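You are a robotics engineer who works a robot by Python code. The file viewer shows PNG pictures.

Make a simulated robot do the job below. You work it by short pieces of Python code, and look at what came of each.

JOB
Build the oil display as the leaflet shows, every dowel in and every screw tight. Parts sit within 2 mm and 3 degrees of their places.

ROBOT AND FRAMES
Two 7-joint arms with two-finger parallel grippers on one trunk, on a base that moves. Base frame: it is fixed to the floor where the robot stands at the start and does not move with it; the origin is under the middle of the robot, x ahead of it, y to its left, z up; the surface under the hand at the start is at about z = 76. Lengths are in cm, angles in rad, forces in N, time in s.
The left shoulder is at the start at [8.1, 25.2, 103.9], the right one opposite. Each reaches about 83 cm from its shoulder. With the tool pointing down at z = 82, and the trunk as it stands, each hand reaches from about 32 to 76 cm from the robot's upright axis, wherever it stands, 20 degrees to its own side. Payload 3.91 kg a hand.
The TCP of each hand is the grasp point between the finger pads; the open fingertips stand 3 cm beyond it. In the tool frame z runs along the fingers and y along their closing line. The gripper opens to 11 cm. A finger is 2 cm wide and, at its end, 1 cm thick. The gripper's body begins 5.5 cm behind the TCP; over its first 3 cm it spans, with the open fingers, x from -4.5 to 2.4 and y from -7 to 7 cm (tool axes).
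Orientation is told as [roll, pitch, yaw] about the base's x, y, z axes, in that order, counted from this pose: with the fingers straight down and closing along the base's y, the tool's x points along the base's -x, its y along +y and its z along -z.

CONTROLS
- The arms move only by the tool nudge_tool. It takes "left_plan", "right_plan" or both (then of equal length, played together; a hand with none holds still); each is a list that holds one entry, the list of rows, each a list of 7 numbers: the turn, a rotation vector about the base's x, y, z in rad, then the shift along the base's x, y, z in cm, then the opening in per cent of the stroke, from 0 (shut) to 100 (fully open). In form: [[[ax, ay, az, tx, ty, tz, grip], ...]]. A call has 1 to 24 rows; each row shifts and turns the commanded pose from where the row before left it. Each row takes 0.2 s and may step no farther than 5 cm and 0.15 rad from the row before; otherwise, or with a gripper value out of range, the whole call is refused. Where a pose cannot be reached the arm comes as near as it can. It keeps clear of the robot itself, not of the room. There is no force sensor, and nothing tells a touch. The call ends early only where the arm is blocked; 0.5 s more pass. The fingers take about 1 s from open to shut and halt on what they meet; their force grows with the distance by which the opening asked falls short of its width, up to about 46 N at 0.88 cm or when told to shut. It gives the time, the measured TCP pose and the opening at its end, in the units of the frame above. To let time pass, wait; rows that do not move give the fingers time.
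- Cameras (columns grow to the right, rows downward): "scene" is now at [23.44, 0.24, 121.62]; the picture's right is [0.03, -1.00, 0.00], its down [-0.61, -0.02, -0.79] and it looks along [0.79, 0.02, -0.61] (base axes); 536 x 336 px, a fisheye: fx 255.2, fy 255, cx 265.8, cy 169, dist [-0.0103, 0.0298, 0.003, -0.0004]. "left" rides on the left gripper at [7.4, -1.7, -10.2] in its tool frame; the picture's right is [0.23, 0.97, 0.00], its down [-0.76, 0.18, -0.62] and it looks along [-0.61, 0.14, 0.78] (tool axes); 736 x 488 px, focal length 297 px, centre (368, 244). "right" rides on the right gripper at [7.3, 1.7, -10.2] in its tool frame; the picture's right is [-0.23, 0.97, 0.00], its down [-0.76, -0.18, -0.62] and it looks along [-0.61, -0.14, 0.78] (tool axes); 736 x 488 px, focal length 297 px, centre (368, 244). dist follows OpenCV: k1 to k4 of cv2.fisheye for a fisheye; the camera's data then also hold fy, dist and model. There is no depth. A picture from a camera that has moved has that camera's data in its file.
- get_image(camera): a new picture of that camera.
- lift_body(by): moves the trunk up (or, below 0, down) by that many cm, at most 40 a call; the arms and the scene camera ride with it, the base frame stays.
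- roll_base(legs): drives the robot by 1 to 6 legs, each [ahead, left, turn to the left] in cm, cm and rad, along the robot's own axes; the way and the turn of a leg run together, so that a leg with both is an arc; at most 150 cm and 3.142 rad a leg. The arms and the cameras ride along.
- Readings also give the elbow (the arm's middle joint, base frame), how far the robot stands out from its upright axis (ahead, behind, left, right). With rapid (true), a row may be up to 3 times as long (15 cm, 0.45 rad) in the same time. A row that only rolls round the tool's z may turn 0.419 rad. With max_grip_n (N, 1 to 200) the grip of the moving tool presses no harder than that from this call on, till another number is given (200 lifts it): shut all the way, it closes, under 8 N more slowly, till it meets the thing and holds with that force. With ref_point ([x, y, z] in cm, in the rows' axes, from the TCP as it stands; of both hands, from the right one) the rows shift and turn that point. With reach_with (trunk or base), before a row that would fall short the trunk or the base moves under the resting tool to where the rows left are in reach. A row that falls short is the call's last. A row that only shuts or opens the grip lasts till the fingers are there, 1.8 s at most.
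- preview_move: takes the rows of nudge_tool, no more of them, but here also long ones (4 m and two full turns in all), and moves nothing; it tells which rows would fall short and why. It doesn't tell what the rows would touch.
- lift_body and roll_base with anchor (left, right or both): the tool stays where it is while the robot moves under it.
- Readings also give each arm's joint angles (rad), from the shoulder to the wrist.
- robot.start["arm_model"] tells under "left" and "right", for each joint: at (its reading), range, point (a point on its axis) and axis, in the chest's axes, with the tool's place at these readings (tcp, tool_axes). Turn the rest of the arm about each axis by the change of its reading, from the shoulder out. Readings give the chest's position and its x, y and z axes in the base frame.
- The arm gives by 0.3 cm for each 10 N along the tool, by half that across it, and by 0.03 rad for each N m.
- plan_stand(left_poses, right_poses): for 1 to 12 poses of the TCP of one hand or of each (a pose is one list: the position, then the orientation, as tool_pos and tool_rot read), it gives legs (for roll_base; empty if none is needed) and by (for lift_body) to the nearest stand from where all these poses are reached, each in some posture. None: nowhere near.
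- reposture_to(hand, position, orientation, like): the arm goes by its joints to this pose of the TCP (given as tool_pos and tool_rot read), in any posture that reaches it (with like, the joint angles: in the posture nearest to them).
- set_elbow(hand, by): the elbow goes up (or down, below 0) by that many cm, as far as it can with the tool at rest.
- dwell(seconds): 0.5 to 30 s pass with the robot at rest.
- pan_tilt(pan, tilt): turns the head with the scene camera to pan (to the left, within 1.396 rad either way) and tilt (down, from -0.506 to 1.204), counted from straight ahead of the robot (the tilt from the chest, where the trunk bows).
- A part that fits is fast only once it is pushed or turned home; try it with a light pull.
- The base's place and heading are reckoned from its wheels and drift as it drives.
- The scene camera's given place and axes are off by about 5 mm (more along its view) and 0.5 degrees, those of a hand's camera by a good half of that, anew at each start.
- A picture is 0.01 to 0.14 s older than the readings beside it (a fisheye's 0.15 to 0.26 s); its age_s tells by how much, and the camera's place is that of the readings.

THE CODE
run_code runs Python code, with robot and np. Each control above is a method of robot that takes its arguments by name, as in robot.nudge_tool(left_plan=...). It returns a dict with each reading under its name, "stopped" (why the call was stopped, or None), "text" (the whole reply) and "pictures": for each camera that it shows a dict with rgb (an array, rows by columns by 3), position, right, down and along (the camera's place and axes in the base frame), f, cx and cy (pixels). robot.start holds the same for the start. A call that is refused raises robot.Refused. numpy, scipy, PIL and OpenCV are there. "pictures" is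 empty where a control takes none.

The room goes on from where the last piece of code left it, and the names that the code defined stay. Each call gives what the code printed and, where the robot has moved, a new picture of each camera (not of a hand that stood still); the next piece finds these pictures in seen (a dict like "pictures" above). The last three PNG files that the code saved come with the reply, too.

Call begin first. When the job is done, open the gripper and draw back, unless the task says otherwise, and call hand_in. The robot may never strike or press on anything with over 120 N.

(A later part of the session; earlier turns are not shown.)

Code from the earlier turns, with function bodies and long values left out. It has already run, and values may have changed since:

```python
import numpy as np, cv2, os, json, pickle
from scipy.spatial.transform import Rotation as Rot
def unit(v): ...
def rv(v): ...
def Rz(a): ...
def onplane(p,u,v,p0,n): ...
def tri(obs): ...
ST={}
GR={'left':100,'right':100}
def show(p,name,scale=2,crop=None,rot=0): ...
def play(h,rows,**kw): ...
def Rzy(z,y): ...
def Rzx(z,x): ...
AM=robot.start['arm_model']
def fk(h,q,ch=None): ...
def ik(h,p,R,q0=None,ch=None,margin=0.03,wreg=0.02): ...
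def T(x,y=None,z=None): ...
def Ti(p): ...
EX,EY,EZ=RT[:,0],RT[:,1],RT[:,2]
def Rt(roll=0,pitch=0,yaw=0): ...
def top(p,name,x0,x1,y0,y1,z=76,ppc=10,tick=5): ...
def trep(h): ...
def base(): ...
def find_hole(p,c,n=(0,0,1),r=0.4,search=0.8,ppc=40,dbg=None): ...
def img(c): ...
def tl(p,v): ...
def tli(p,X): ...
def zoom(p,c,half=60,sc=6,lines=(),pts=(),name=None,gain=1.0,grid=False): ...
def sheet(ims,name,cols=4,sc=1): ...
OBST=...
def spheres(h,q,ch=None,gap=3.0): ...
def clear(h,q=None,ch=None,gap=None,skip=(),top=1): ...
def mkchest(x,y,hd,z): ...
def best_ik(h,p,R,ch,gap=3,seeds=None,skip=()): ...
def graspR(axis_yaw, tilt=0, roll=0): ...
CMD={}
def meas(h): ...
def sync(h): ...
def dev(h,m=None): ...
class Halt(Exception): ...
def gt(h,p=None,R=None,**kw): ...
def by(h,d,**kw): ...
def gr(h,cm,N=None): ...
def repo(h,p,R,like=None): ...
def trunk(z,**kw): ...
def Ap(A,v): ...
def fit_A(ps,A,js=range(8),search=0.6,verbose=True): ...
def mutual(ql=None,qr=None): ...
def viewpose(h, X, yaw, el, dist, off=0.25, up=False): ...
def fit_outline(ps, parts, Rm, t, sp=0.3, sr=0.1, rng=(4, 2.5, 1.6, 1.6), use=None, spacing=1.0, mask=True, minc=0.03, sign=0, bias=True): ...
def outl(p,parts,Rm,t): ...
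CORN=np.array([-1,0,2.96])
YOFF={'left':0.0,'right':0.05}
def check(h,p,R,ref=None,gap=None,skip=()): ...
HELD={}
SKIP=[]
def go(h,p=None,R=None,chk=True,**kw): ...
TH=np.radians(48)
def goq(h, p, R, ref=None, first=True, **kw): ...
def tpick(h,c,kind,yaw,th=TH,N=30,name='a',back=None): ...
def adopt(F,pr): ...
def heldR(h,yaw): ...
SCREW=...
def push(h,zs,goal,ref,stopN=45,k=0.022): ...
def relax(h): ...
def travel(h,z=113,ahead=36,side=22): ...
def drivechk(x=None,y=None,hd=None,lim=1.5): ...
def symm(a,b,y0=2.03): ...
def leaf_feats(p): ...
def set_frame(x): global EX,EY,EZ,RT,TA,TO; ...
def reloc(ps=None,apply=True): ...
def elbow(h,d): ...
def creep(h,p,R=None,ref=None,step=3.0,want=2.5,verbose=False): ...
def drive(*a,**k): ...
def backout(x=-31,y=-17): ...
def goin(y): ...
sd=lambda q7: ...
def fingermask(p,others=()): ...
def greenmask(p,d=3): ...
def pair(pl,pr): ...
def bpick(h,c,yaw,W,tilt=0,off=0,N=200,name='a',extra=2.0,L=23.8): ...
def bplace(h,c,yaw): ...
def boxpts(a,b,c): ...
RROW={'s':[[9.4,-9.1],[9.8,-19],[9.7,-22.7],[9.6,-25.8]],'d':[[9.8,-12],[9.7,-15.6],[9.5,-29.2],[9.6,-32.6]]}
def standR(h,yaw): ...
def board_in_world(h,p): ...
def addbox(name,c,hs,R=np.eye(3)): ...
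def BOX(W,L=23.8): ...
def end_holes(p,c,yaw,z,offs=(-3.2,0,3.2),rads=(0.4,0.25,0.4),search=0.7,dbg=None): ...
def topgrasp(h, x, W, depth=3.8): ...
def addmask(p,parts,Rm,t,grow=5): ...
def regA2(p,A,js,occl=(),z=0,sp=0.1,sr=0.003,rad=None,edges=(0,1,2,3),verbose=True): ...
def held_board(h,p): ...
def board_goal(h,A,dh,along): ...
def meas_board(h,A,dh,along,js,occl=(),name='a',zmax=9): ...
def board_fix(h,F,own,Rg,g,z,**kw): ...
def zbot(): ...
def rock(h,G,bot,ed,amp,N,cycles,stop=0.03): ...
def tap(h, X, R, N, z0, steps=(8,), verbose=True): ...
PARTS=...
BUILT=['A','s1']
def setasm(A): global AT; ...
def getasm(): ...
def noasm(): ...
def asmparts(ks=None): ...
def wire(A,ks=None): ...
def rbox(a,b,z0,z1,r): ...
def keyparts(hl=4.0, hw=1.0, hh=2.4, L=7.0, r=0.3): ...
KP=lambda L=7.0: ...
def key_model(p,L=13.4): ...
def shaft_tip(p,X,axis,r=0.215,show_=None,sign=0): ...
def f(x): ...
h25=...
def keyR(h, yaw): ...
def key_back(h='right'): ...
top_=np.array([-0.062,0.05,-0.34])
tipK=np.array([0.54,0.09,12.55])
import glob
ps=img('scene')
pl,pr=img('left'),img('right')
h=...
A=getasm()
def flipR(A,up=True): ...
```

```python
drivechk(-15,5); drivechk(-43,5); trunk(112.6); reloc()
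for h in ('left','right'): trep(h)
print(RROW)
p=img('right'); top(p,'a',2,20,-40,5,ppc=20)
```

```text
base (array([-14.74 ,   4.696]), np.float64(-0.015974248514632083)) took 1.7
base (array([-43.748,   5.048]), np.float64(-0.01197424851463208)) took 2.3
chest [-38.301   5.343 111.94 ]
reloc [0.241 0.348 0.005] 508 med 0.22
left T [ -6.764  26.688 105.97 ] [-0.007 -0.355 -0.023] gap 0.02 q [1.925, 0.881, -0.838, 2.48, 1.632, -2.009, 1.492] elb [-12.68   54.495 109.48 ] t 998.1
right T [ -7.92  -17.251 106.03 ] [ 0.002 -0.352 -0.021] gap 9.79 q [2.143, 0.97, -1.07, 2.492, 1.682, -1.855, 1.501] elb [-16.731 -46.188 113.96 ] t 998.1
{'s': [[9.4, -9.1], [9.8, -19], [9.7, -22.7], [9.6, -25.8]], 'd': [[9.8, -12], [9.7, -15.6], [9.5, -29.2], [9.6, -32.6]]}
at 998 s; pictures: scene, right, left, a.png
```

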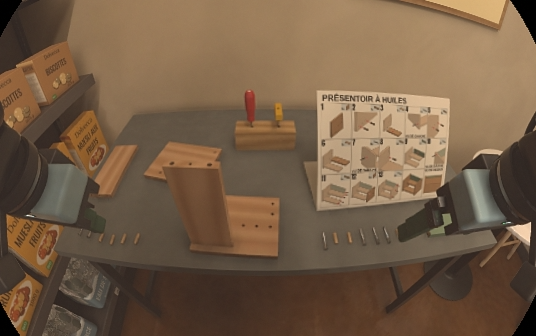

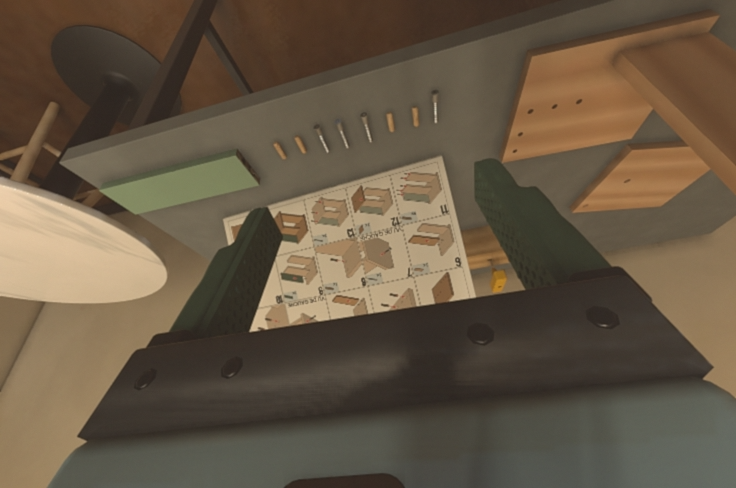

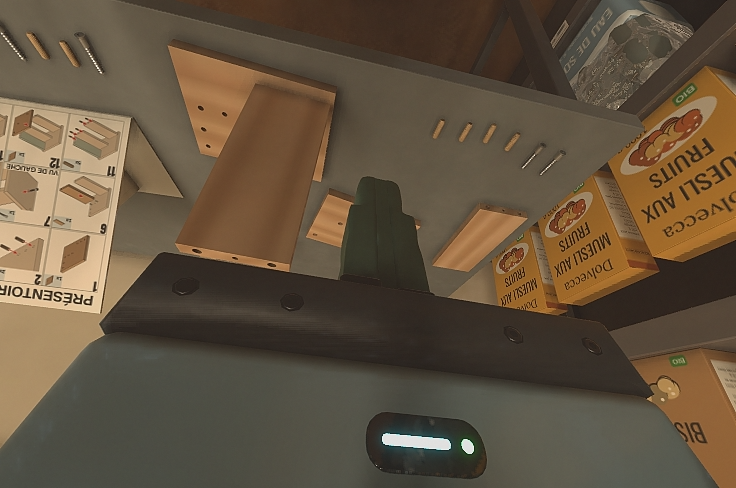

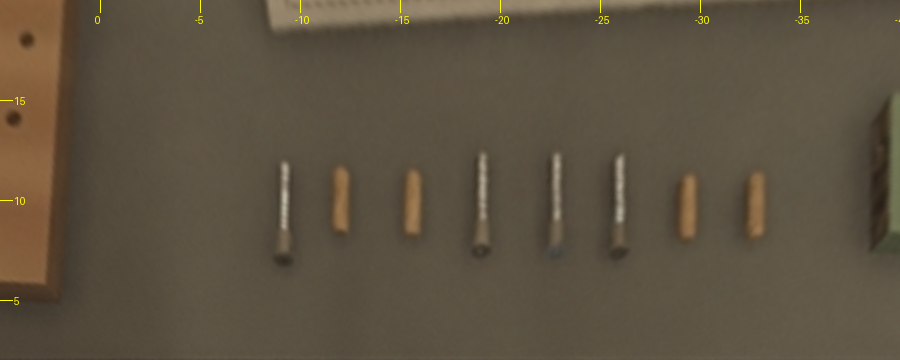

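```python
tpick('right',[9.4,-9.1],'s',0.0,back=1.1); trep('right')
```

```text
{'c': array([ 9.15, -9.3 , 76.4 ]), 'yaw': np.float64(0.0), 'score': np.float32(0.307)}
gap 0.54 0.57
in hand {'kind': 's', 'tip': array([1.617, 0.02 , 5.424]), 'ut': array([ 0.643, -0.007,  0.766])} [-0.   -0.03  0.32 -0.01  0.   -0.    0.34] [61]
right T [ 6.185 -9.249 82.74 ] [-0.003  0.84  -3.141] gap 0.57 q [1.737, 0.693, -1.749, 2.187, 0.274, -1.436, -1.475] elb [-11.695 -39.469 101.37 ] t 1009.8
at 1010 s; pictures: scene, right, a.png
```

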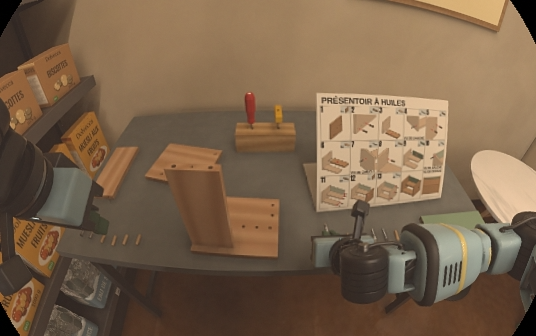

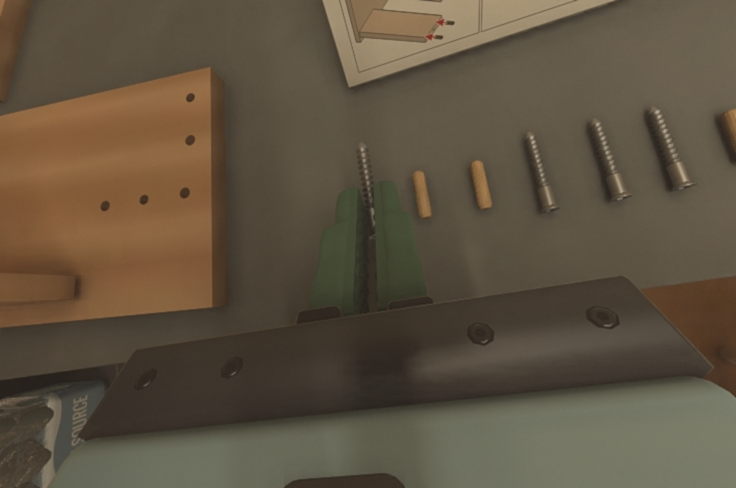

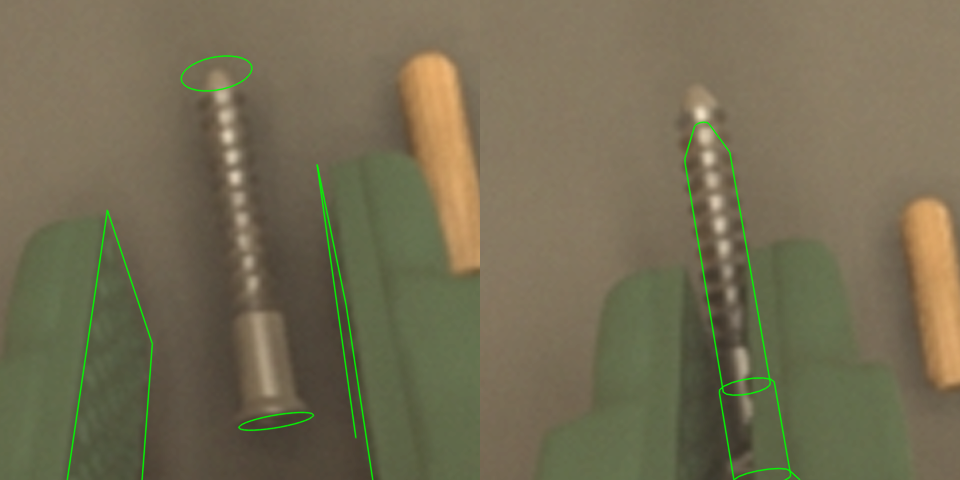

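```python
h='right'; H=HELD[h]; H['tip']=H['tip']+H['ut']*0.4
by(h,[-3,0,12]); X=T(9,-6,110)
goq(h,T(4,-10,106),heldR(h,0.0),ref=H['tip']); go(h,X,ref=H['tip']); trep(h)
for up in (False,True):
    p,R=viewpose('left',X+[0,0,2],-1.35,0.15,22,off=0.1,up=up); print(up,Ti(p),check('left',p,R))
```

```text
right T [  6.817  -6.103 115.47 ] [ 0.005 -0.702 -0.005] gap 0.57 q [2.32, 0.531, -1.218, 2.012, 1.255, -1.812, 1.36] elb [ -8.604 -34.823 119.04 ] t 1015.7
False [  8.867   3.923 119.854] (np.float64(8.301827131542883e-05), (10.9, 's1', 'cam'), array([ 1.74,  0.39, -0.66,  1.82,  1.53, -1.07, -0.11]))
True [  4.466   4.87  107.367] (np.float64(0.00036817804236125067), (1.3, 's1', 'body'), array([ 1.2 ,  0.42, -0.55,  2.09,  1.41, -0.85,  2.82]))
at 1016 s; pictures: scene, right
```

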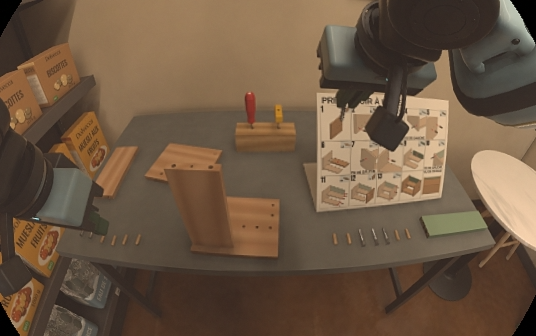

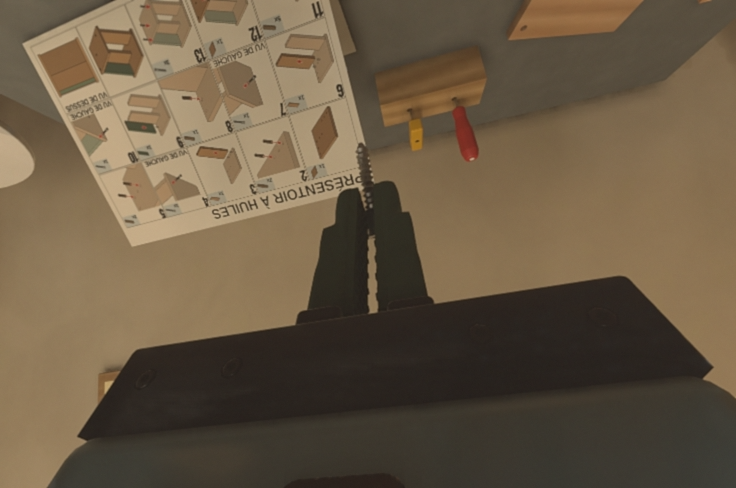

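```python
p,R=viewpose('left',X+[0,0,2],-1.35,0.15,24,off=0.1)
q,e=ik('left',p,R); print(mutual(ql=q))
gt('left',[-4,24,120]); goq('left',p,R); trep('left')
pl,pr=pair(img('left'),img('right'))
def scr_lines(p,pr,h='right'):
    H=HELD[h]; Rm=Rzy(-pr['tR']@H['ut'],pr['tR'][:,1]); return outl(p,SCREW,Rm,tl(pr,H['tip']))
c=tl(pr,H['tip']-H['ut']*2)
sheet([zoom(q_,c,50,6,scr_lines(q_,pr),gain=1.4,grid=True) for q_ in (pl,pr)],'a')
```

```text
(3.8, 'finger', 'body')
left T [  8.395   5.646 120.18 ] [-0.021 -1.321 -1.323] gap 0.02 q [1.936, 0.621, -0.958, 1.854, 1.77, -0.801, -0.138] elb [ -7.601  46.873 108.98 ] t 1020.4
at 1020 s; pictures: scene, left, a.png
```

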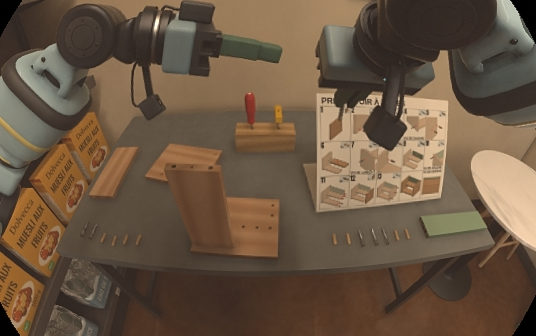

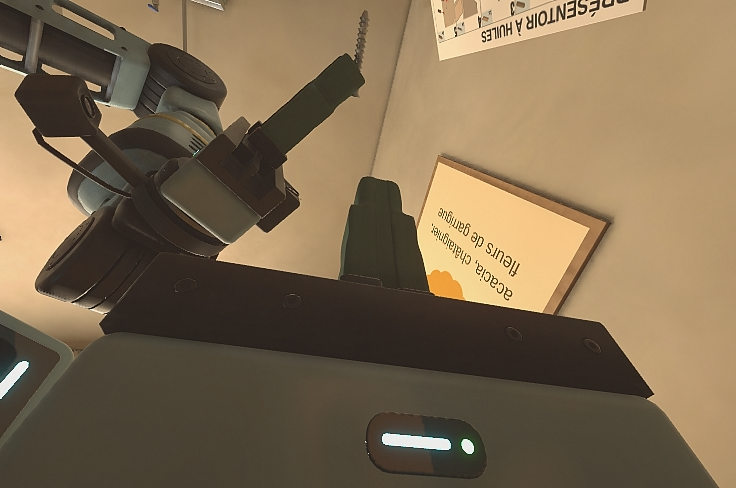

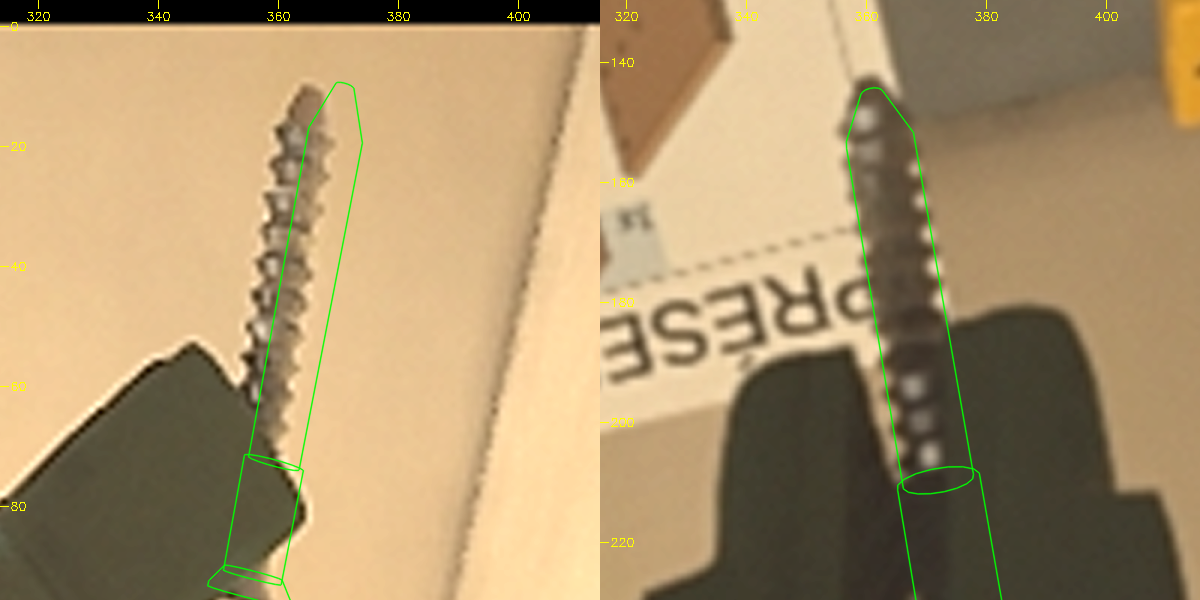

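```python
def fing(pr):
    g=pr['gap']/2; yo=YOFF[pr['h']]
    return [(tl(pr,[[1,yo+s*y,-2],[1,yo+s*y,2.96],[-1,yo+s*y,2.96],[-1,yo+s*y,-2]]),(255,0,0)) for s in (1,-1) for y in (g,g+1.0)]
zoom(pl,c+[0,0,1],(70,70),6,scr_lines(pl,pr)+fing(pr),gain=1.6,grid=True,name='a')
print(H, tli(pr,pl['position']))
```

```text
{'kind': 's', 'tip': array([1.874, 0.017, 5.73 ]), 'ut': array([ 0.643, -0.007,  0.766])} [ 2.277 22.927 -2.197]
at 1020 s; pictures: a.png
```

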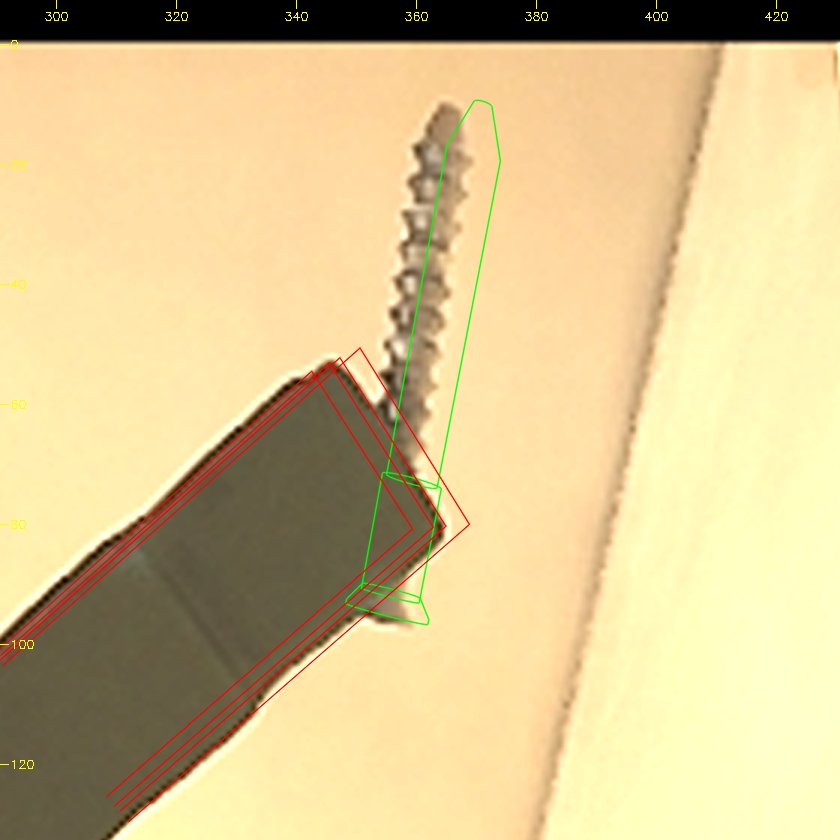

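```python
Xt,res=tri([(pl,365.5+2,10.8),(pr,360.5,143.6)]); print(tli(pr,Xt),res)
th=TH; ut0=np.array([np.cos(th),0,np.sin(th)]); up_=np.array([np.sin(th),0,-np.cos(th)]); v=tli(pr,Xt)-CORN; print('along',v@ut0,'up',v@up_)
H['tip']=tli(pr,Xt); H['ut']=unit(ut0-0.012*up_+[0,-0.005,0])
by('left',[-3,18,0]); 
by('right',[-6,-8,3])
print(mutual()); trep('left'); trep('right')
A=getasm()
for bx,by_,cz in ((-15,7,119.6),(-18,7,119.6),(-20,5,119.6),(-15,7,124)):
    ch=mkchest(bx,by_,0,cz); print('base',bx,by_,cz)
    for yaw in (0.3,0.8,1.3):
        R=heldR('right',yaw); o=best_ik('right',T(24,15,101.6)-R@H['tip'],R,ch,skip=['s1','A'],seeds=([2.3,0.5,-1.2,2.0,1.25,-1.8,1.36],[2,0.1,-1.8,1.2,1.8,-1.4,0]))
        print('  ins',yaw,o and (o[0],o[1].round(2)))
    for nm,p in (('drive',T(24,15,119)),('driveend',T(24,15,113)),('key',T(47.3,0.3,89))):
        o=best_ik('right',p,graspR(1.57),ch,gap=7.5,skip=['s1','A','key'],seeds=([2.09,0.16,-1.87,0.93,1.89,-1.4,-0.85],[2.5,0.5,-2.2,1.5,1.9,-1.4,-0.85]))
        print('  ',nm,o and (o[0],o[1].round(2)))
```

```text
[1.999 0.038 5.515] [0.7, 0.73]
along 3.9056921672984704 up 0.5186290160630193
(28.7, 'finger', 'body')
left T [  5.407  23.909 120.17 ] [-0.017 -1.318 -1.332] gap 0.02 q [1.723, 1.054, -0.67, 1.929, 2.225, -0.995, -0.506] elb [-17.744  58.571 106.9  ] t 1022.9
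right T [  0.734 -14.07  118.52 ] [ 0.003 -0.701 -0.001] gap 0.53 q [2.485, 0.819, -1.227, 2.21, 1.491, -1.775, 1.335] elb [-15.038 -42.754 121.87 ] t 1022.9
base -15 7 119.6
  ins 0.3 ((20.4, 'leaflet', 'body'), array([ 2.18,  0.07, -1.67,  2.16,  1.04, -1.53,  1.86]))
  ins 0.8 ((14.7, 'leaflet', 'upper'), array([ 1.93,  0.31, -1.5 ,  2.23,  0.97, -1.32,  1.2 ]))
  ins 1.3 ((14.6, 'leaflet', 'elbow'), array([ 1.91,  0.45, -1.49,  2.13,  1.32, -0.97,  0.46]))
   drive ((26.0, 'leaflet', 'finger'), array([ 2.44, -0.  , -1.6 ,  1.46,  2.1 , -1.6 , -0.11]))
   driveend ((23.3, 'red', 'finger'), array([ 2.37,  0.01, -1.68,  1.56,  2.03, -1.48, -0.07]))
   key ((2.4, 'red', 'body'), array([ 1.86,  0.02, -1.95,  0.73,  1.82, -1.28, -0.89]))
base -18 7 119.6
  ins 0.3 ((20.0, 'leaflet', 'elbow'), array([ 2.1 ,  0.11, -1.63,  2.09,  0.99, -1.54,  1.73]))
  ins 0.8 ((16.8, 'leaflet', 'body'), array([ 2.02,  0.33, -1.59,  2.15,  1.01, -1.18,  1.17]))
  ins 1.3 ((15.2, 'leaflet', 'body'), array([ 1.93,  0.45, -1.51,  2.03,  1.39, -0.93,  0.35]))
   drive ((26.0, 'leaflet', 'finger'), array([ 2.44, -0.02, -1.65,  1.35,  2.11, -1.6 , -0.21]))
   driveend ((23.3, 'red', 'finger'), array([ 2.36, -0.01, -1.7 ,  1.45,  2.03, -1.5 , -0.16]))
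   key None
base -20 5 119.6
  ins 0.3 ((20.4, 'leaflet', 'body'), array([ 2.11,  0.06, -1.66,  1.98,  1.  , -1.48,  1.69]))
  ins 0.8 ((16.8, 'leaflet', 'body'), array([ 1.94,  0.27, -1.51,  2.04,  1.  , -1.22,  1.07]))
  ins 1.3 ((15.2, 'leaflet', 'body'), array([ 1.94,  0.38, -1.53,  1.92,  1.42, -0.91,  0.3 ]))
   drive ((26.0, 'leaflet', 'finger'), array([ 2.42, -0.11, -1.66,  1.19,  2.09, -1.63, -0.28]))
   driveend ((23.3, 'red', 'finger'), array([ 2.33, -0.09, -1.7 ,  1.29,  2.02, -1.53, -0.23]))
   key None
base -15 7 124
  ins 0.3 ((20.4, 'leaflet', 'body'), array([ 2.08,  0.04, -1.84,  2.12,  0.95, -1.4 ,  1.92]))
  ins 0.8 ((16.8, 'leaflet', 'body'), array([ 1.74,  0.32, -1.59,  2.19,  0.85, -1.25,  1.18]))
  ins 1.3 ((15.2, 'leaflet', 'body'), array([ 1.76,  0.45, -1.59,  2.07,  1.24, -0.87,  0.43]))
   drive ((26.0, 'leaflet', 'finger'), array([ 2.31, -0.01, -1.71,  1.48,  2.08, -1.49, -0.14]))
   driveend ((23.3, 'red', 'finger'), array([ 2.21, -0.01, -1.77,  1.55,  1.99, -1.4 , -0.09]))
   key ((2.5, 'red', 'body'), array([ 1.58, -0.21, -1.87,  0.19,  1.77, -1.3 , -1.17]))
at 1023 s; pictures: scene, right, left
```

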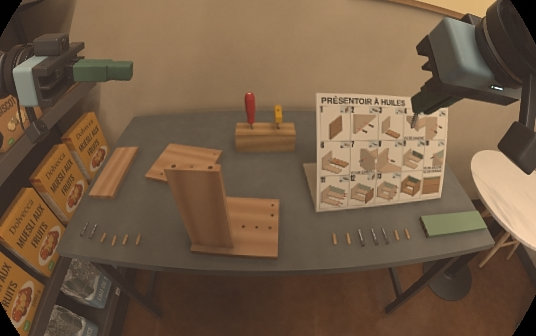

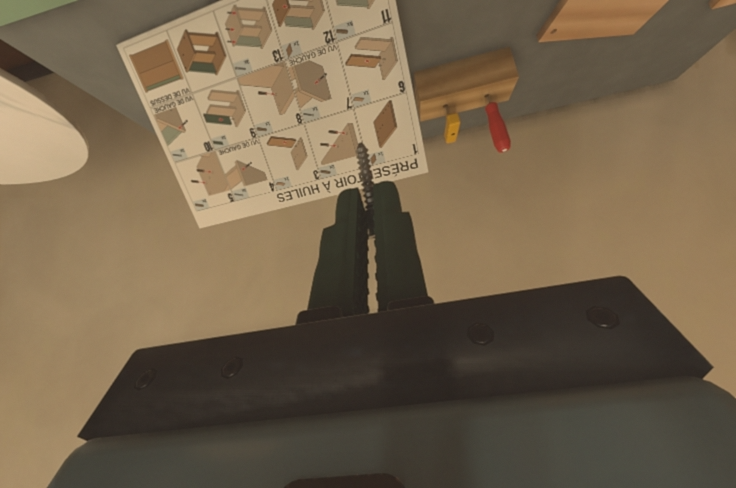

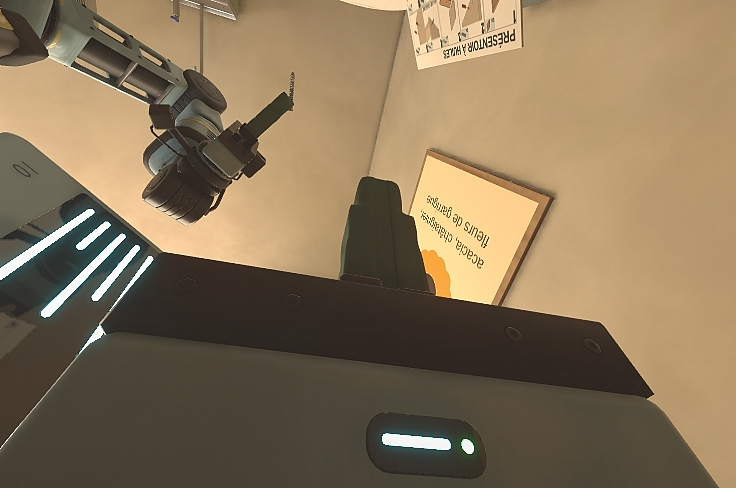

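```python
trunk(119.6); drivechk(-14.5,7.3); 
for h in ('left','right'): trep(h)
go('right',T(14,-14,114),ref=H['tip']); reloc()
p=img('right'); show(p,'a',1.3)
```

```text
chest [-40.812   5.394 120.09 ]
base (array([-13.711,   7.263]), np.float64(-0.015892342099104284)) took 2.6
left T [ 35.086  25.873 127.48 ] [-0.002 -1.32  -1.346] gap 0.02 q [1.368, 0.757, -0.297, 1.852, 1.939, -1.279, -0.4] elb [ 14.262  54.407 108.73 ] t 1027.0
right T [ 30.593 -11.965 125.99 ] [ 0.009 -0.697 -0.01 ] gap 0.53 q [2.014, 0.695, -0.904, 2.161, 1.302, -1.998, 1.244] elb [ 16.712 -37.708 123.71 ] t 1027.0
DEV right [8.604 0.903 3.238] [ 0.001 -0.002 -0.001] ['right hand out of reach, approached as far as the arm can: row 3 (row 3: joint 4 at its end (1 is at the shoulder); short by 1.2 cm and 0.0 rad)']
right T [ 20.597 -13.163 122.75 ] [ 0.009 -0.699 -0.011] gap 0.53 q [2.332, 0.918, -1.155, 2.513, 1.609, -1.805, 1.557] elb [ 10.233 -42.921 129.09 ] t 1028.1
Traceback (most recent call last):
  File "code127", line 3, in <module>
    go('right',T(14,-14,114),ref=H['tip']); reloc()
    ~~^^^^^^^^^^^^^^^^^^^^^^^^^^^^^^^^^^^^
Halt
at 1028 s; pictures: scene, right, left
```

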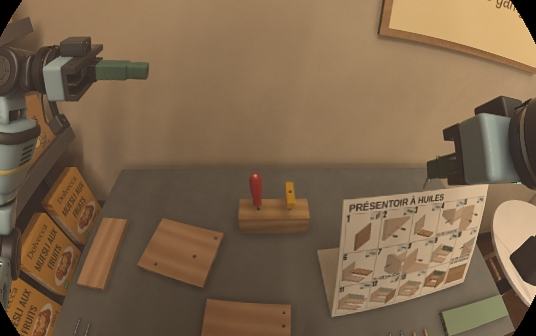

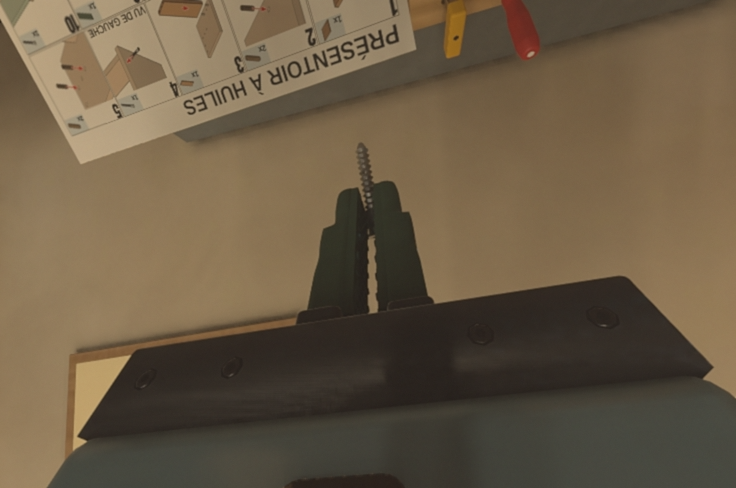

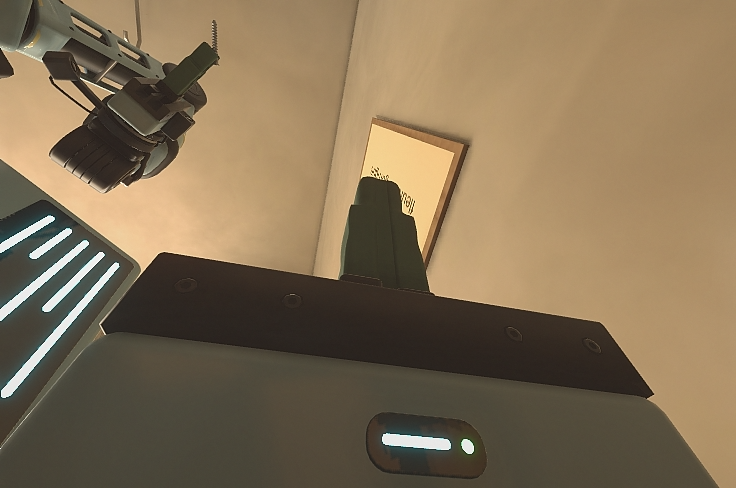

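```python
src='''
def pathcheck(h,p,R,ref=None,lim=0.8):
    p0,Rc=CMD[h]; R=Rc if R is None else R; ref=np.zeros(3) if ref is None else np.array(ref,float)
    a0=p0+Rc@ref; a1=a0 if p is None else np.array(p,float); dr=Rot.from_matrix(R@Rc.T).as_rotvec()
    n=int(np.ceil(max(np.linalg.norm(a1-a0)/3,np.linalg.norm(dr)/0.2)-1e-9)); q=np.array(ST[h+'_joint angles']); worst=(99,)
    if np.linalg.norm(a1-a0)<1.0 and np.linalg.norm(dr)<0.05: return
    c0=min(clear(h,skip=SKIP)[0],mutual()[0])
    for i in range(1,n+1):
        Ri=rv(dr*i/n)@Rc; q,e=ik(h,a0+(a1-a0)*i/n-Ri@ref,Ri,q,margin=0.0)
        if e>0.8: print('REACH',h,i,n,round(e,1),q.round(2),'to',Ti(a1)); raise Halt()
        c=clear(h,q,skip=SKIP); m=mutual(**{'ql' if h=='left' else 'qr':q})
        for w in (c,m):
            if w[0]<worst[0]: worst=w+(i,n)
    if worst[0]<min(lim,c0-0.3): print('PATH',h,worst,'to',Ti(a1)); raise Halt()
def fing(pr):
    g=pr['gap']/2; yo=YOFF[pr['h']]
    return [(tl(pr,[[1,yo+s*y,-2],[1,yo+s*y,2.96],[-1,yo+s*y,2.96],[-1,yo+s*y,-2]]),(255,0,0)) for s in (1,-1) for y in (g,g+1.0)]
'''
open('h26.py','w').write(src); exec(src)
gt('right',[21,-13,116],Rt(0,-0.2,0)); reloc()
p=img('right'); A=fit_A([p],getasm(),js=[3,4,5,6,7]); setasm(A)
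zoom(p,[368,244],(368,244),1.5,wire(A),name='a',gain=1.3)
print(check('left',Ap(A,[-8,2.2,9]),flipR(A)), check('left',Ap(A,[-8,2.2,30]),flipR(A)),check('left',Ap(A,[-8,2.2,30]),flipR(A,False)))
```

```text
reloc [ 0.133 -0.003  0.002] 924 med 0.27
Traceback (most recent call last):
  File "code128", line 21, in <module>
    p=img('right'); A=fit_A([p],getasm(),js=[3,4,5,6,7]); setasm(A)
                      ~~~~~^^^^^^^^^^^^^^^^^^^^^^^^^^^^^
ValueError: need at least one array to concatenate
at 1029 s; pictures: scene, right
```

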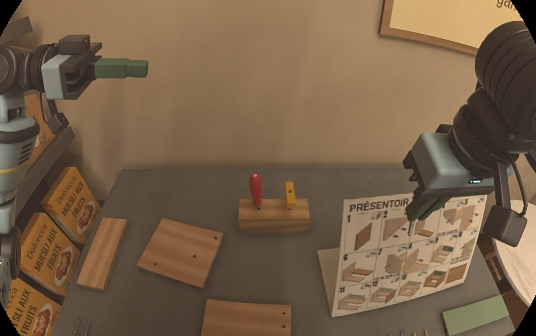

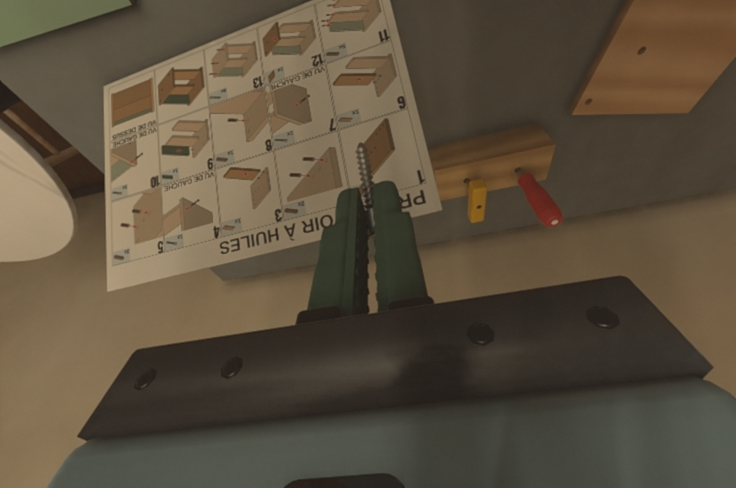

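```python
src='''
def jcheck(h,q1,n=16):
    q0=np.array(ST[h+'_joint angles']); w=[]
    for t in np.linspace(0,1,n):
        q=q0+(q1-q0)*t; w.append(clear(h,q,skip=SKIP)+(round(t,2),)); w.append(mutual(**{'ql' if h=='left' else 'qr':q})+(round(t,2),))
    return min(w)
def flipR(A,up=True):
    return Rzx(A[1][:,0],A[1][:,2]*(1 if up else -1))
'''
open('h26.py','a').write(src); exec(src)
A=getasm(); R=flipR(A); qg=np.array([0.9,1.01,-1.59,2.03,-0.08,0.58,-2.53])
for P in ([22,24,112],[20,26,105],[16,28,100],[9,29,95],[9,29,87],[8,17,86],[8,17,98],[23,17,98]):
    q,e=ik('left',T(P),R,qg); print(P,round(e,2),q.round(2),clear('left',q,top=2),jcheck('left',q), Ti(fk('left',q)[2][3]).round(0))
```

```text
[22, 24, 112] 0.0 [ 1.47  1.35 -1.32  2.21 -0.09  0.77 -1.71] [(4.6, 'store', 'upper'), (12.9, 's1', 'body')] (4.6, 'store', 'upper', np.float64(1.0)) [  1.  64. 116.]
[20, 26, 105] 0.0 [ 1.29  1.39 -1.36  2.17 -0.08  0.84 -1.95] [(4.3, 'store', 'upper'), (10.3, 's1', 'finger')] (4.3, 'store', 'upper', np.float64(1.0)) [ -0.  65. 114.]
[16, 28, 100] 0.0 [ 1.14  1.45 -1.42  2.17 -0.06  0.89 -2.17] [(3.7, 'store', 'upper'), (6.9, 's1', 'finger')] (3.7, 'store', 'upper', np.float64(1.0)) [ -3.  65. 115.]
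[9, 29, 95] 0.0 [ 0.97  1.51 -1.53  2.2  -0.05  0.9  -2.45] [(3.4, 'store', 'upper'), (4.7, 's1', 'finger')] (3.4, 'store', 'upper', np.float64(1.0)) [ -5.  66. 115.]
[9, 29, 87] 0.0 [ 0.89  1.33 -1.58  1.97 -0.05  0.95 -2.59] [(4.7, 's1', 'finger'), (4.8, 'store', 'upper')] (4.7, 's1', 'finger', np.float64(1.0)) [ -3.  64. 110.]
[8, 17, 86] 0.0 [ 0.85  1.07 -1.58  2.07 -0.07  0.6  -2.59] [(-1.2, 's1', 'finger'), (3.8, 'A', 'body')] (-1.2, 's1', 'finger', np.float64(1.0)) [  1.  60. 103.]
[8, 17, 98] 0.0 [ 1.05  1.26 -1.57  2.43 -0.09  0.43 -2.36] [(-1.2, 's1', 'finger'), (5.7, 'store', 'upper')] (-1.2, 's1', 'finger', np.float64(1.0)) [  0.  63. 109.]
[23, 17, 98] 0.0 [ 1.33  1.05 -1.54  2.01 -0.07  0.65 -2.09] [(7.4, 's1', 'body'), (9.2, 'store', 'upper')] (7.4, 's1', 'body', np.float64(1.0)) [  8.  60. 109.]
at 1029 s; pictures: none, as the robot has not moved
```

```python
print(ST['stands out'],Ti(ST['left_elbow']),base())
for bx,by_ in ((-14,3),(-13,1)):
    ch=mkchest(bx,by_,0,119.6); print(bx,by_)
    for P in ([22,22,112],[9,27,90],[8,17,86],[8,17,98],[23,15,98]):
        q,e=ik('left',T(P),R,qg,ch); print(P,round(e,2),q.round(2),clear('left',q,ch,skip=['s1']), Ti(fk('left',q,ch)[2][3]).round(0))
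    for nm,p,Rr in (('ins',T(24,14,101.6)-heldR('right',0.8)@H['tip'],heldR('right',0.8)),('drive',T(24,14,119),graspR(1.57)),('key',T(47.3,0.3,89),graspR(1.57)),('keyup',T(47.3,0.3,100),graspR(1.57))):
        q,e=ik('right',p,Rr,[2.09,0.16,-1.87,0.93,1.89,-1.4,-0.85],ch); print('  ',nm,round(e,2),q.round(2),clear('right',q,ch,7.5,skip=['s1','A','key'],top=2))
```

```text
[53.0, 28.0, 55.3, 56.2] [ 14.292  54.289 108.59 ] (array([-13.755,   7.363]), np.float64(-0.018152220257323992))
-14 3
[22, 22, 112] 0.0 [ 1.46  1.36 -1.3   2.14 -0.09  0.87 -1.7 ] (8.8, 'store', 'upper') [ -1.  60. 115.]
[9, 27, 90] 0.0 [ 0.94  1.42 -1.56  2.01 -0.07  1.02 -2.5 ] (8.4, 'store', 'upper') [ -5.  61. 112.]
[8, 17, 86] 0.0 [ 0.88  1.16 -1.59  2.03 -0.07  0.73 -2.56] (3.8, 'A', 'body') [ -2.  58. 105.]
[8, 17, 98] 0.0 [ 1.04  1.38 -1.53  2.38 -0.1   0.61 -2.32] (8.7, 'store', 'upper') [ -4.  60. 112.]
[23, 15, 98] 0.0 [ 1.33  1.08 -1.53  1.97 -0.08  0.73 -2.06] (12.9, 'store', 'upper') [  6.  56. 109.]
   ins 0.0 [ 1.72  0.17 -1.33  2.18  0.87 -1.53  1.1 ] [(9.0, 'leaflet', 'upper'), (14.4, 'gusset', 'upper')]
   drive 0.0 [ 2.47 -0.09 -1.62  1.39  2.14 -1.58 -0.11] [(25.1, 'leaflet', 'finger'), (27.3, 'red', 'finger')]
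   key 0.0 [ 1.85 -0.07 -1.95  0.68  1.83 -1.29 -0.85] [(2.4, 'red', 'body'), (2.8, 'block', 'finger')]
   keyup 0.0 [ 2.04 -0.01 -1.89  0.79  1.89 -1.44 -0.8 ] [(7.7, 'red', 'finger'), (9.6, 'leaflet', 'body')]
-13 1
[22, 22, 112] 0.0 [ 1.41  1.43 -1.26  2.15 -0.07  0.92 -1.72] (10.3, 'store', 'upper') [ -2.  59. 116.]
[9, 27, 90] 0.0 [ 0.92  1.46 -1.57  1.99 -0.06  1.08 -2.53] (8.6, 'table', 'wrist') [ -5.  59. 113.]
[8, 17, 86] 0.0 [ 0.86  1.22 -1.59  2.04 -0.07  0.78 -2.59] (3.8, 'A', 'body') [ -2.  56. 106.]
[8, 17, 98] 0.0 [ 1.01  1.45 -1.52  2.39 -0.09  0.68 -2.36] (10.1, 'store', 'upper') [ -4.  59. 114.]
[23, 15, 98] 0.0 [ 1.3   1.14 -1.51  1.99 -0.09  0.77 -2.07] (13.8, 'store', 'upper') [  5.  55. 109.]
   ins 0.0 [ 1.73  0.1  -1.35  2.15  0.85 -1.55  1.14] [(8.4, 'leaflet', 'upper'), (14.1, 'gusset', 'upper')]
   drive 0.0 [ 2.51 -0.15 -1.65  1.35  2.18 -1.55 -0.11] [(25.1, 'leaflet', 'finger'), (27.3, 'red', 'finger')]
   key 0.0 [ 1.86 -0.09 -1.95  0.7   1.82 -1.29 -0.8 ] [(2.4, 'red', 'body'), (2.8, 'block', 'finger')]
   keyup 0.0 [ 2.04 -0.04 -1.88  0.81  1.88 -1.44 -0.76] [(7.7, 'red', 'finger'), (9.6, 'leaflet', 'body')]
at 1029 s; pictures: none, as the robot has not moved
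```

```python
drivechk(-13.7,2.5); reloc(); A=getasm(); R=flipR(A)
gt('left',[26,22,116]); gr('left',3.6)
q,e=ik('left',T(22,22,112),R,[1.46,1.36,-1.3,2.14,-0.09,0.87,-1.7]); print(jcheck('left',q))
repo('left',T(22,22,112),R,like=q); trep('left')
gt('left',[18,27,100]); gt('left',[9,27.5,89]); trep('left'); print(ST['stands out'])
p=img('left'); zoom(p,[368,244],(368,244),1.5,wire(A),name='a',gain=1.2)
```

```text
base (array([-13.585,   2.736]), np.float64(-0.018152220257323992)) took 1.4
reloc [-0.002  0.044  0.   ] 915 med 0.23
(8.8, 'store', 'upper', np.float64(1.0))
code131:4: UserWarning: Gimbal lock detected. Setting third angle to zero since it is not possible to uniquely determine all angles.
  repo('left',T(22,22,112),R,like=q); trep('left')
left T [ 21.956  22.039 111.83 ] [-0.67   1.568  0.837] gap 3.58 q [1.339, 1.414, -1.183, 2.173, -0.091, 0.869, -1.716] elb [ -0.621  60.089 115.82 ] t 1036.7
left T [ 8.995 27.54  88.89 ] [-2.797  1.568 -1.289] gap 3.58 q [0.909, 1.429, -1.576, 1.977, -0.04, 1.047, -2.576] elb [ -4.287  59.956 112.7  ] t 1039.3
[38.3, 28.0, 64.3, 56.2]
at 1039 s; pictures: scene, right, left, a.png
```

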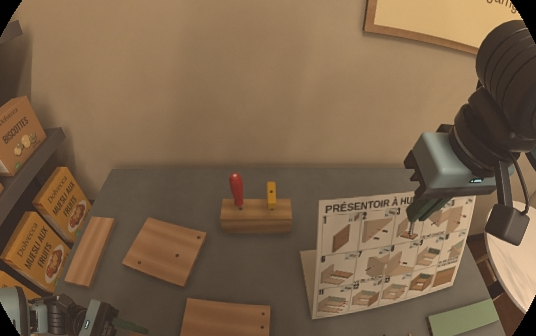

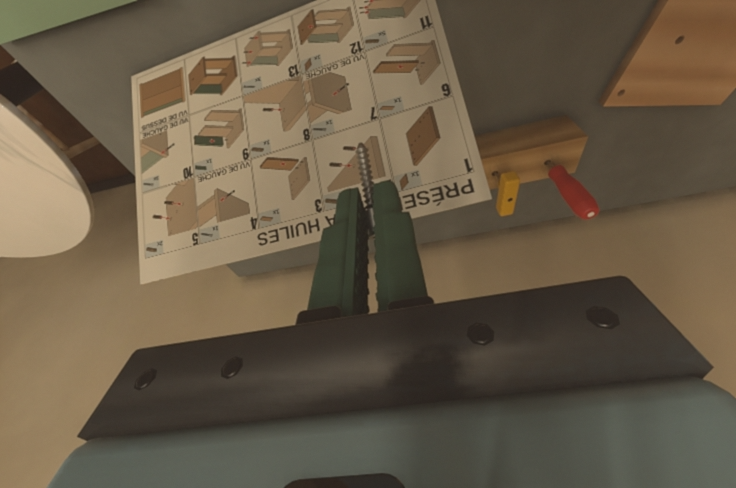

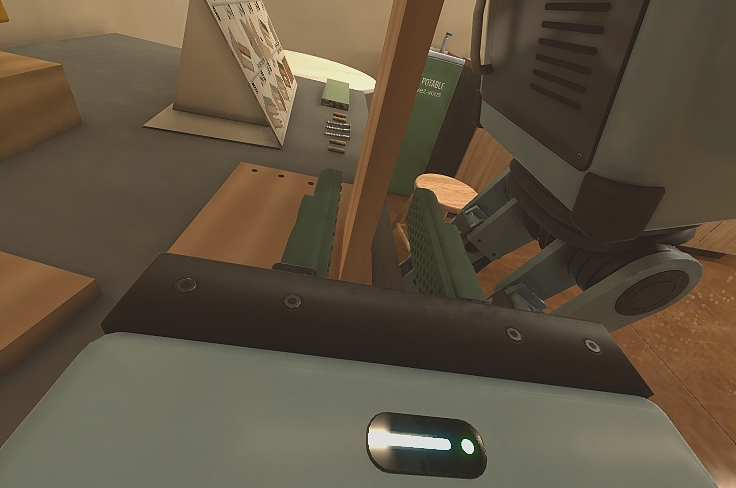

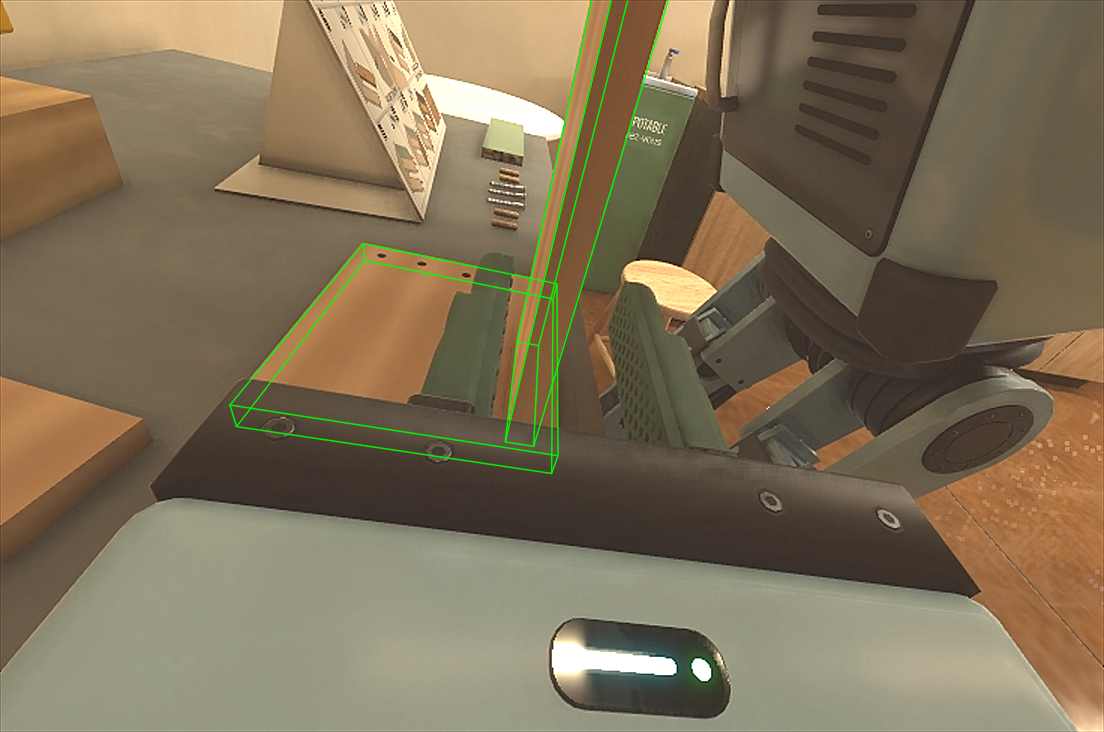

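```python
F=fit_outline([p],asmparts(),A[1],A[0],sp=[0.2,0.2,0.05],sr=[0.002,0.002,0.01],spacing=2); print(F['x'].round(3),F['n'],F['med'])
A=(F['t'],F['R']); setasm(A); R=flipR(A); SKIP[:]=['s1','A']
go('left',Ap(A,[-4,2.2,8]),R); go('left',Ap(A,[0.5,2.2,8]),step=2); p=img('left'); z1=zoom(p,[368,160],(200,160),1.6,wire(A),gain=1.2)
go('left',Ap(A,[4.8,2.2,8]),step=2); gr('left',2.0,N=200); w=gr('left',0); m=meas('left')
print('gap',w,dev('left',m))
ASMH={'left':(m[1].T@(A[0]-m[0]),m[1].T@A[1])}
def heldA(h='left',m=None):
    m=m or meas(h); t,Rl=ASMH[h]; return (m[0]+m[1]@t,m[1]@Rl)
by('left',[0,0,2],step=1,free=False); p=img('left'); print(dev('left'))
sheet([z1,zoom(p,[368,160],(200,160),1.6,wire(heldA()),gain=1.2)],'a')
```

```text
[ 0.068  0.012  0.135 -0.     0.002  0.005 -0.071] [329] 0.09859027193883768
gap 1.6 (array([0.017, 0.024, 0.079]), array([-0.001, -0.001, -0.001]))
(array([-0.085,  0.041, -0.013]), array([0.008, 0.006, 0.002]))
at 1045 s; pictures: scene, left, a.png
```

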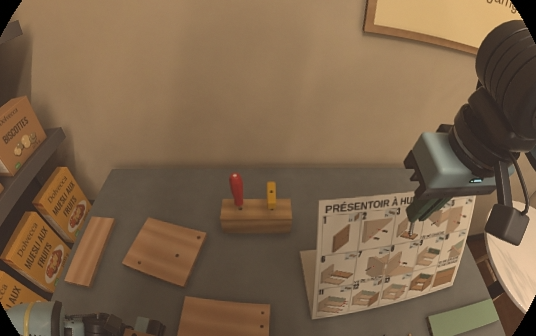

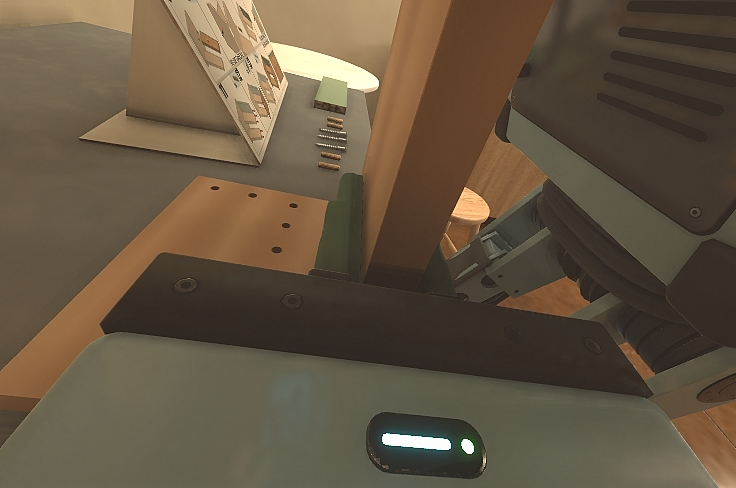

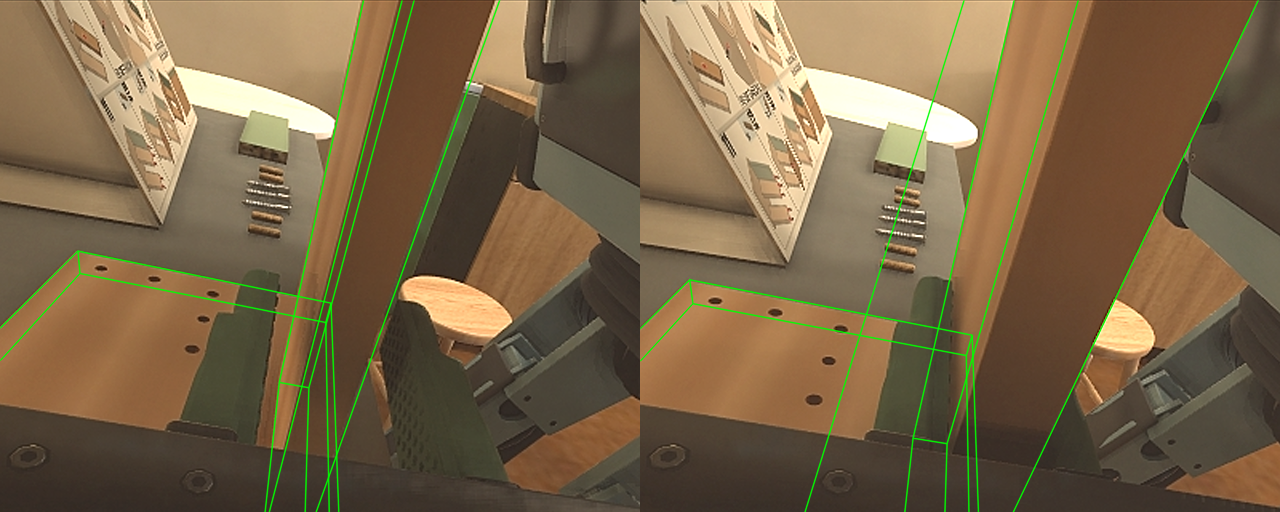

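```python
src='''
def heldA(h='left',m=None):
    m=m or meas(h); t,Rl=ASMH[h]; return (m[0]+m[1]@t,m[1]@Rl)
def sroll(h,a,st=0.16):
    n=int(np.ceil(abs(a)/st)); z=CMD[h][1][:,2]; w=np.minimum(np.minimum(np.arange(1,n+4),np.arange(n+3,0,-1)),3.); w=w/w.sum()
    r=play(h,[[float(x) for x in z*a*k]+[0,0,0,float(GR[h])] for k in w]); CMD[h]=(CMD[h][0],rv(z*a)@CMD[h][1])
    if r.get('stopped') or 'short' in r['text']: print(r['text'][:300]); sync(h); raise Halt()
def asmpts(ks=None,n=5):
    o=[]
    for k in ks or BUILT:
        b=PARTS[k]; o.append(boxpts(*[np.linspace(x[0],x[1],max(2,int((x[1]-x[0])/2.5)+1)) for x in b]))
    return np.vstack(o)
def asmclear(A,other='right'):
    P=Ti(Ap(A,asmpts())); out=[(round(float(f(P).min()),1),k) for k,f in OBST.items() if k not in PARTS]
    S,N=spheres(other,ST[other+'_joint angles'],gap=ST[other+'_finger_gap']); D=np.linalg.norm(P[:,None]-S[None,:,:3],axis=2)-S[None,:,3]
    out.append((round(float(D.min()),1),other)); out.sort(); return out[:3]
'''
open('h26.py','a').write(src); exec(src)
noasm(); SKIP[:]=[]
gt('left',[12,17,92],step=2.5); gt('left',[22,16,99],Rzx(-EY,EZ),step=2.5); trep('left')
p0,R0_=CMD['left']
for a in np.linspace(0,-np.pi,7): print(round(a,2),asmclear(heldA('left',(p0,R0_@Rz(a)))))
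```

```text
left T [22.155 16.003 98.7  ] [ 2.84   1.568 -1.869] gap 1.6 q [1.246, 1.192, -1.468, 2.082, -0.04, 0.665, -2.124] elb [  3.926  57.305 110.09 ] t 1047.4
0.0 [(6.4, 'key'), (8.7, 'leaflet'), (8.8, 'red')]
-0.52 [(7.0, 'table'), (8.8, 'leaflet'), (12.4, 'key')]
-1.05 [(5.2, 'table'), (9.0, 'leaflet'), (14.6, 'red')]
-1.57 [(8.1, 'table'), (8.7, 'red'), (11.7, 'leaflet')]
-2.09 [(9.7, 'red'), (10.9, 'block'), (11.8, 'key')]
-2.62 [(8.8, 'table'), (13.1, 'block'), (15.1, 'red')]
-3.14 [(7.1, 'table'), (12.6, 'leaflet'), (16.9, 'right')]
at 1047 s; pictures: scene, left
```

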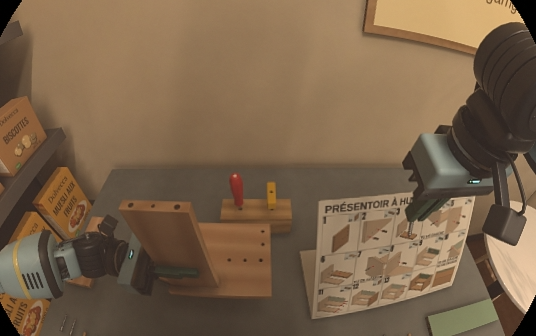

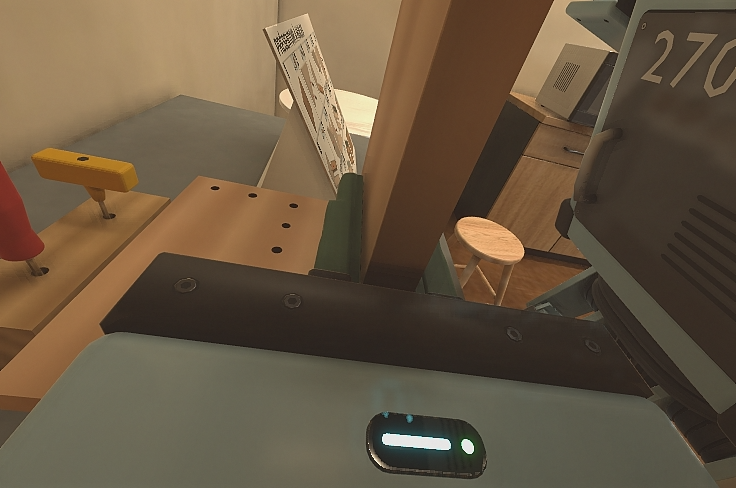

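```python
p=img('left')
for uv in ((580,190),(615,130),(560,220),(625,20),(570,10)): print(uv,Ti(onplane(p,*uv,T(0,2.7,0),EY)).round(1),Ti(onplane(p,*uv,T(0,10,0),EY)).round(1))
```

```text
(580, 190) [ 2.9  2.7 97.9] [  9.4  10.  100.5]
(615, 130) [  3.6   2.7 103.2] [  9.9  10.  104.1]
(560, 220) [ 2.6  2.7 94.7] [ 9.2 10.  98.2]
(625, 20) [  8.    2.7 109.2] [ 13.   10.  108.3]
(570, 10) [ 11.8   2.7 108.9] [ 15.6  10.  108. ]
at 1047 s; pictures: none, as the robot has not moved
```

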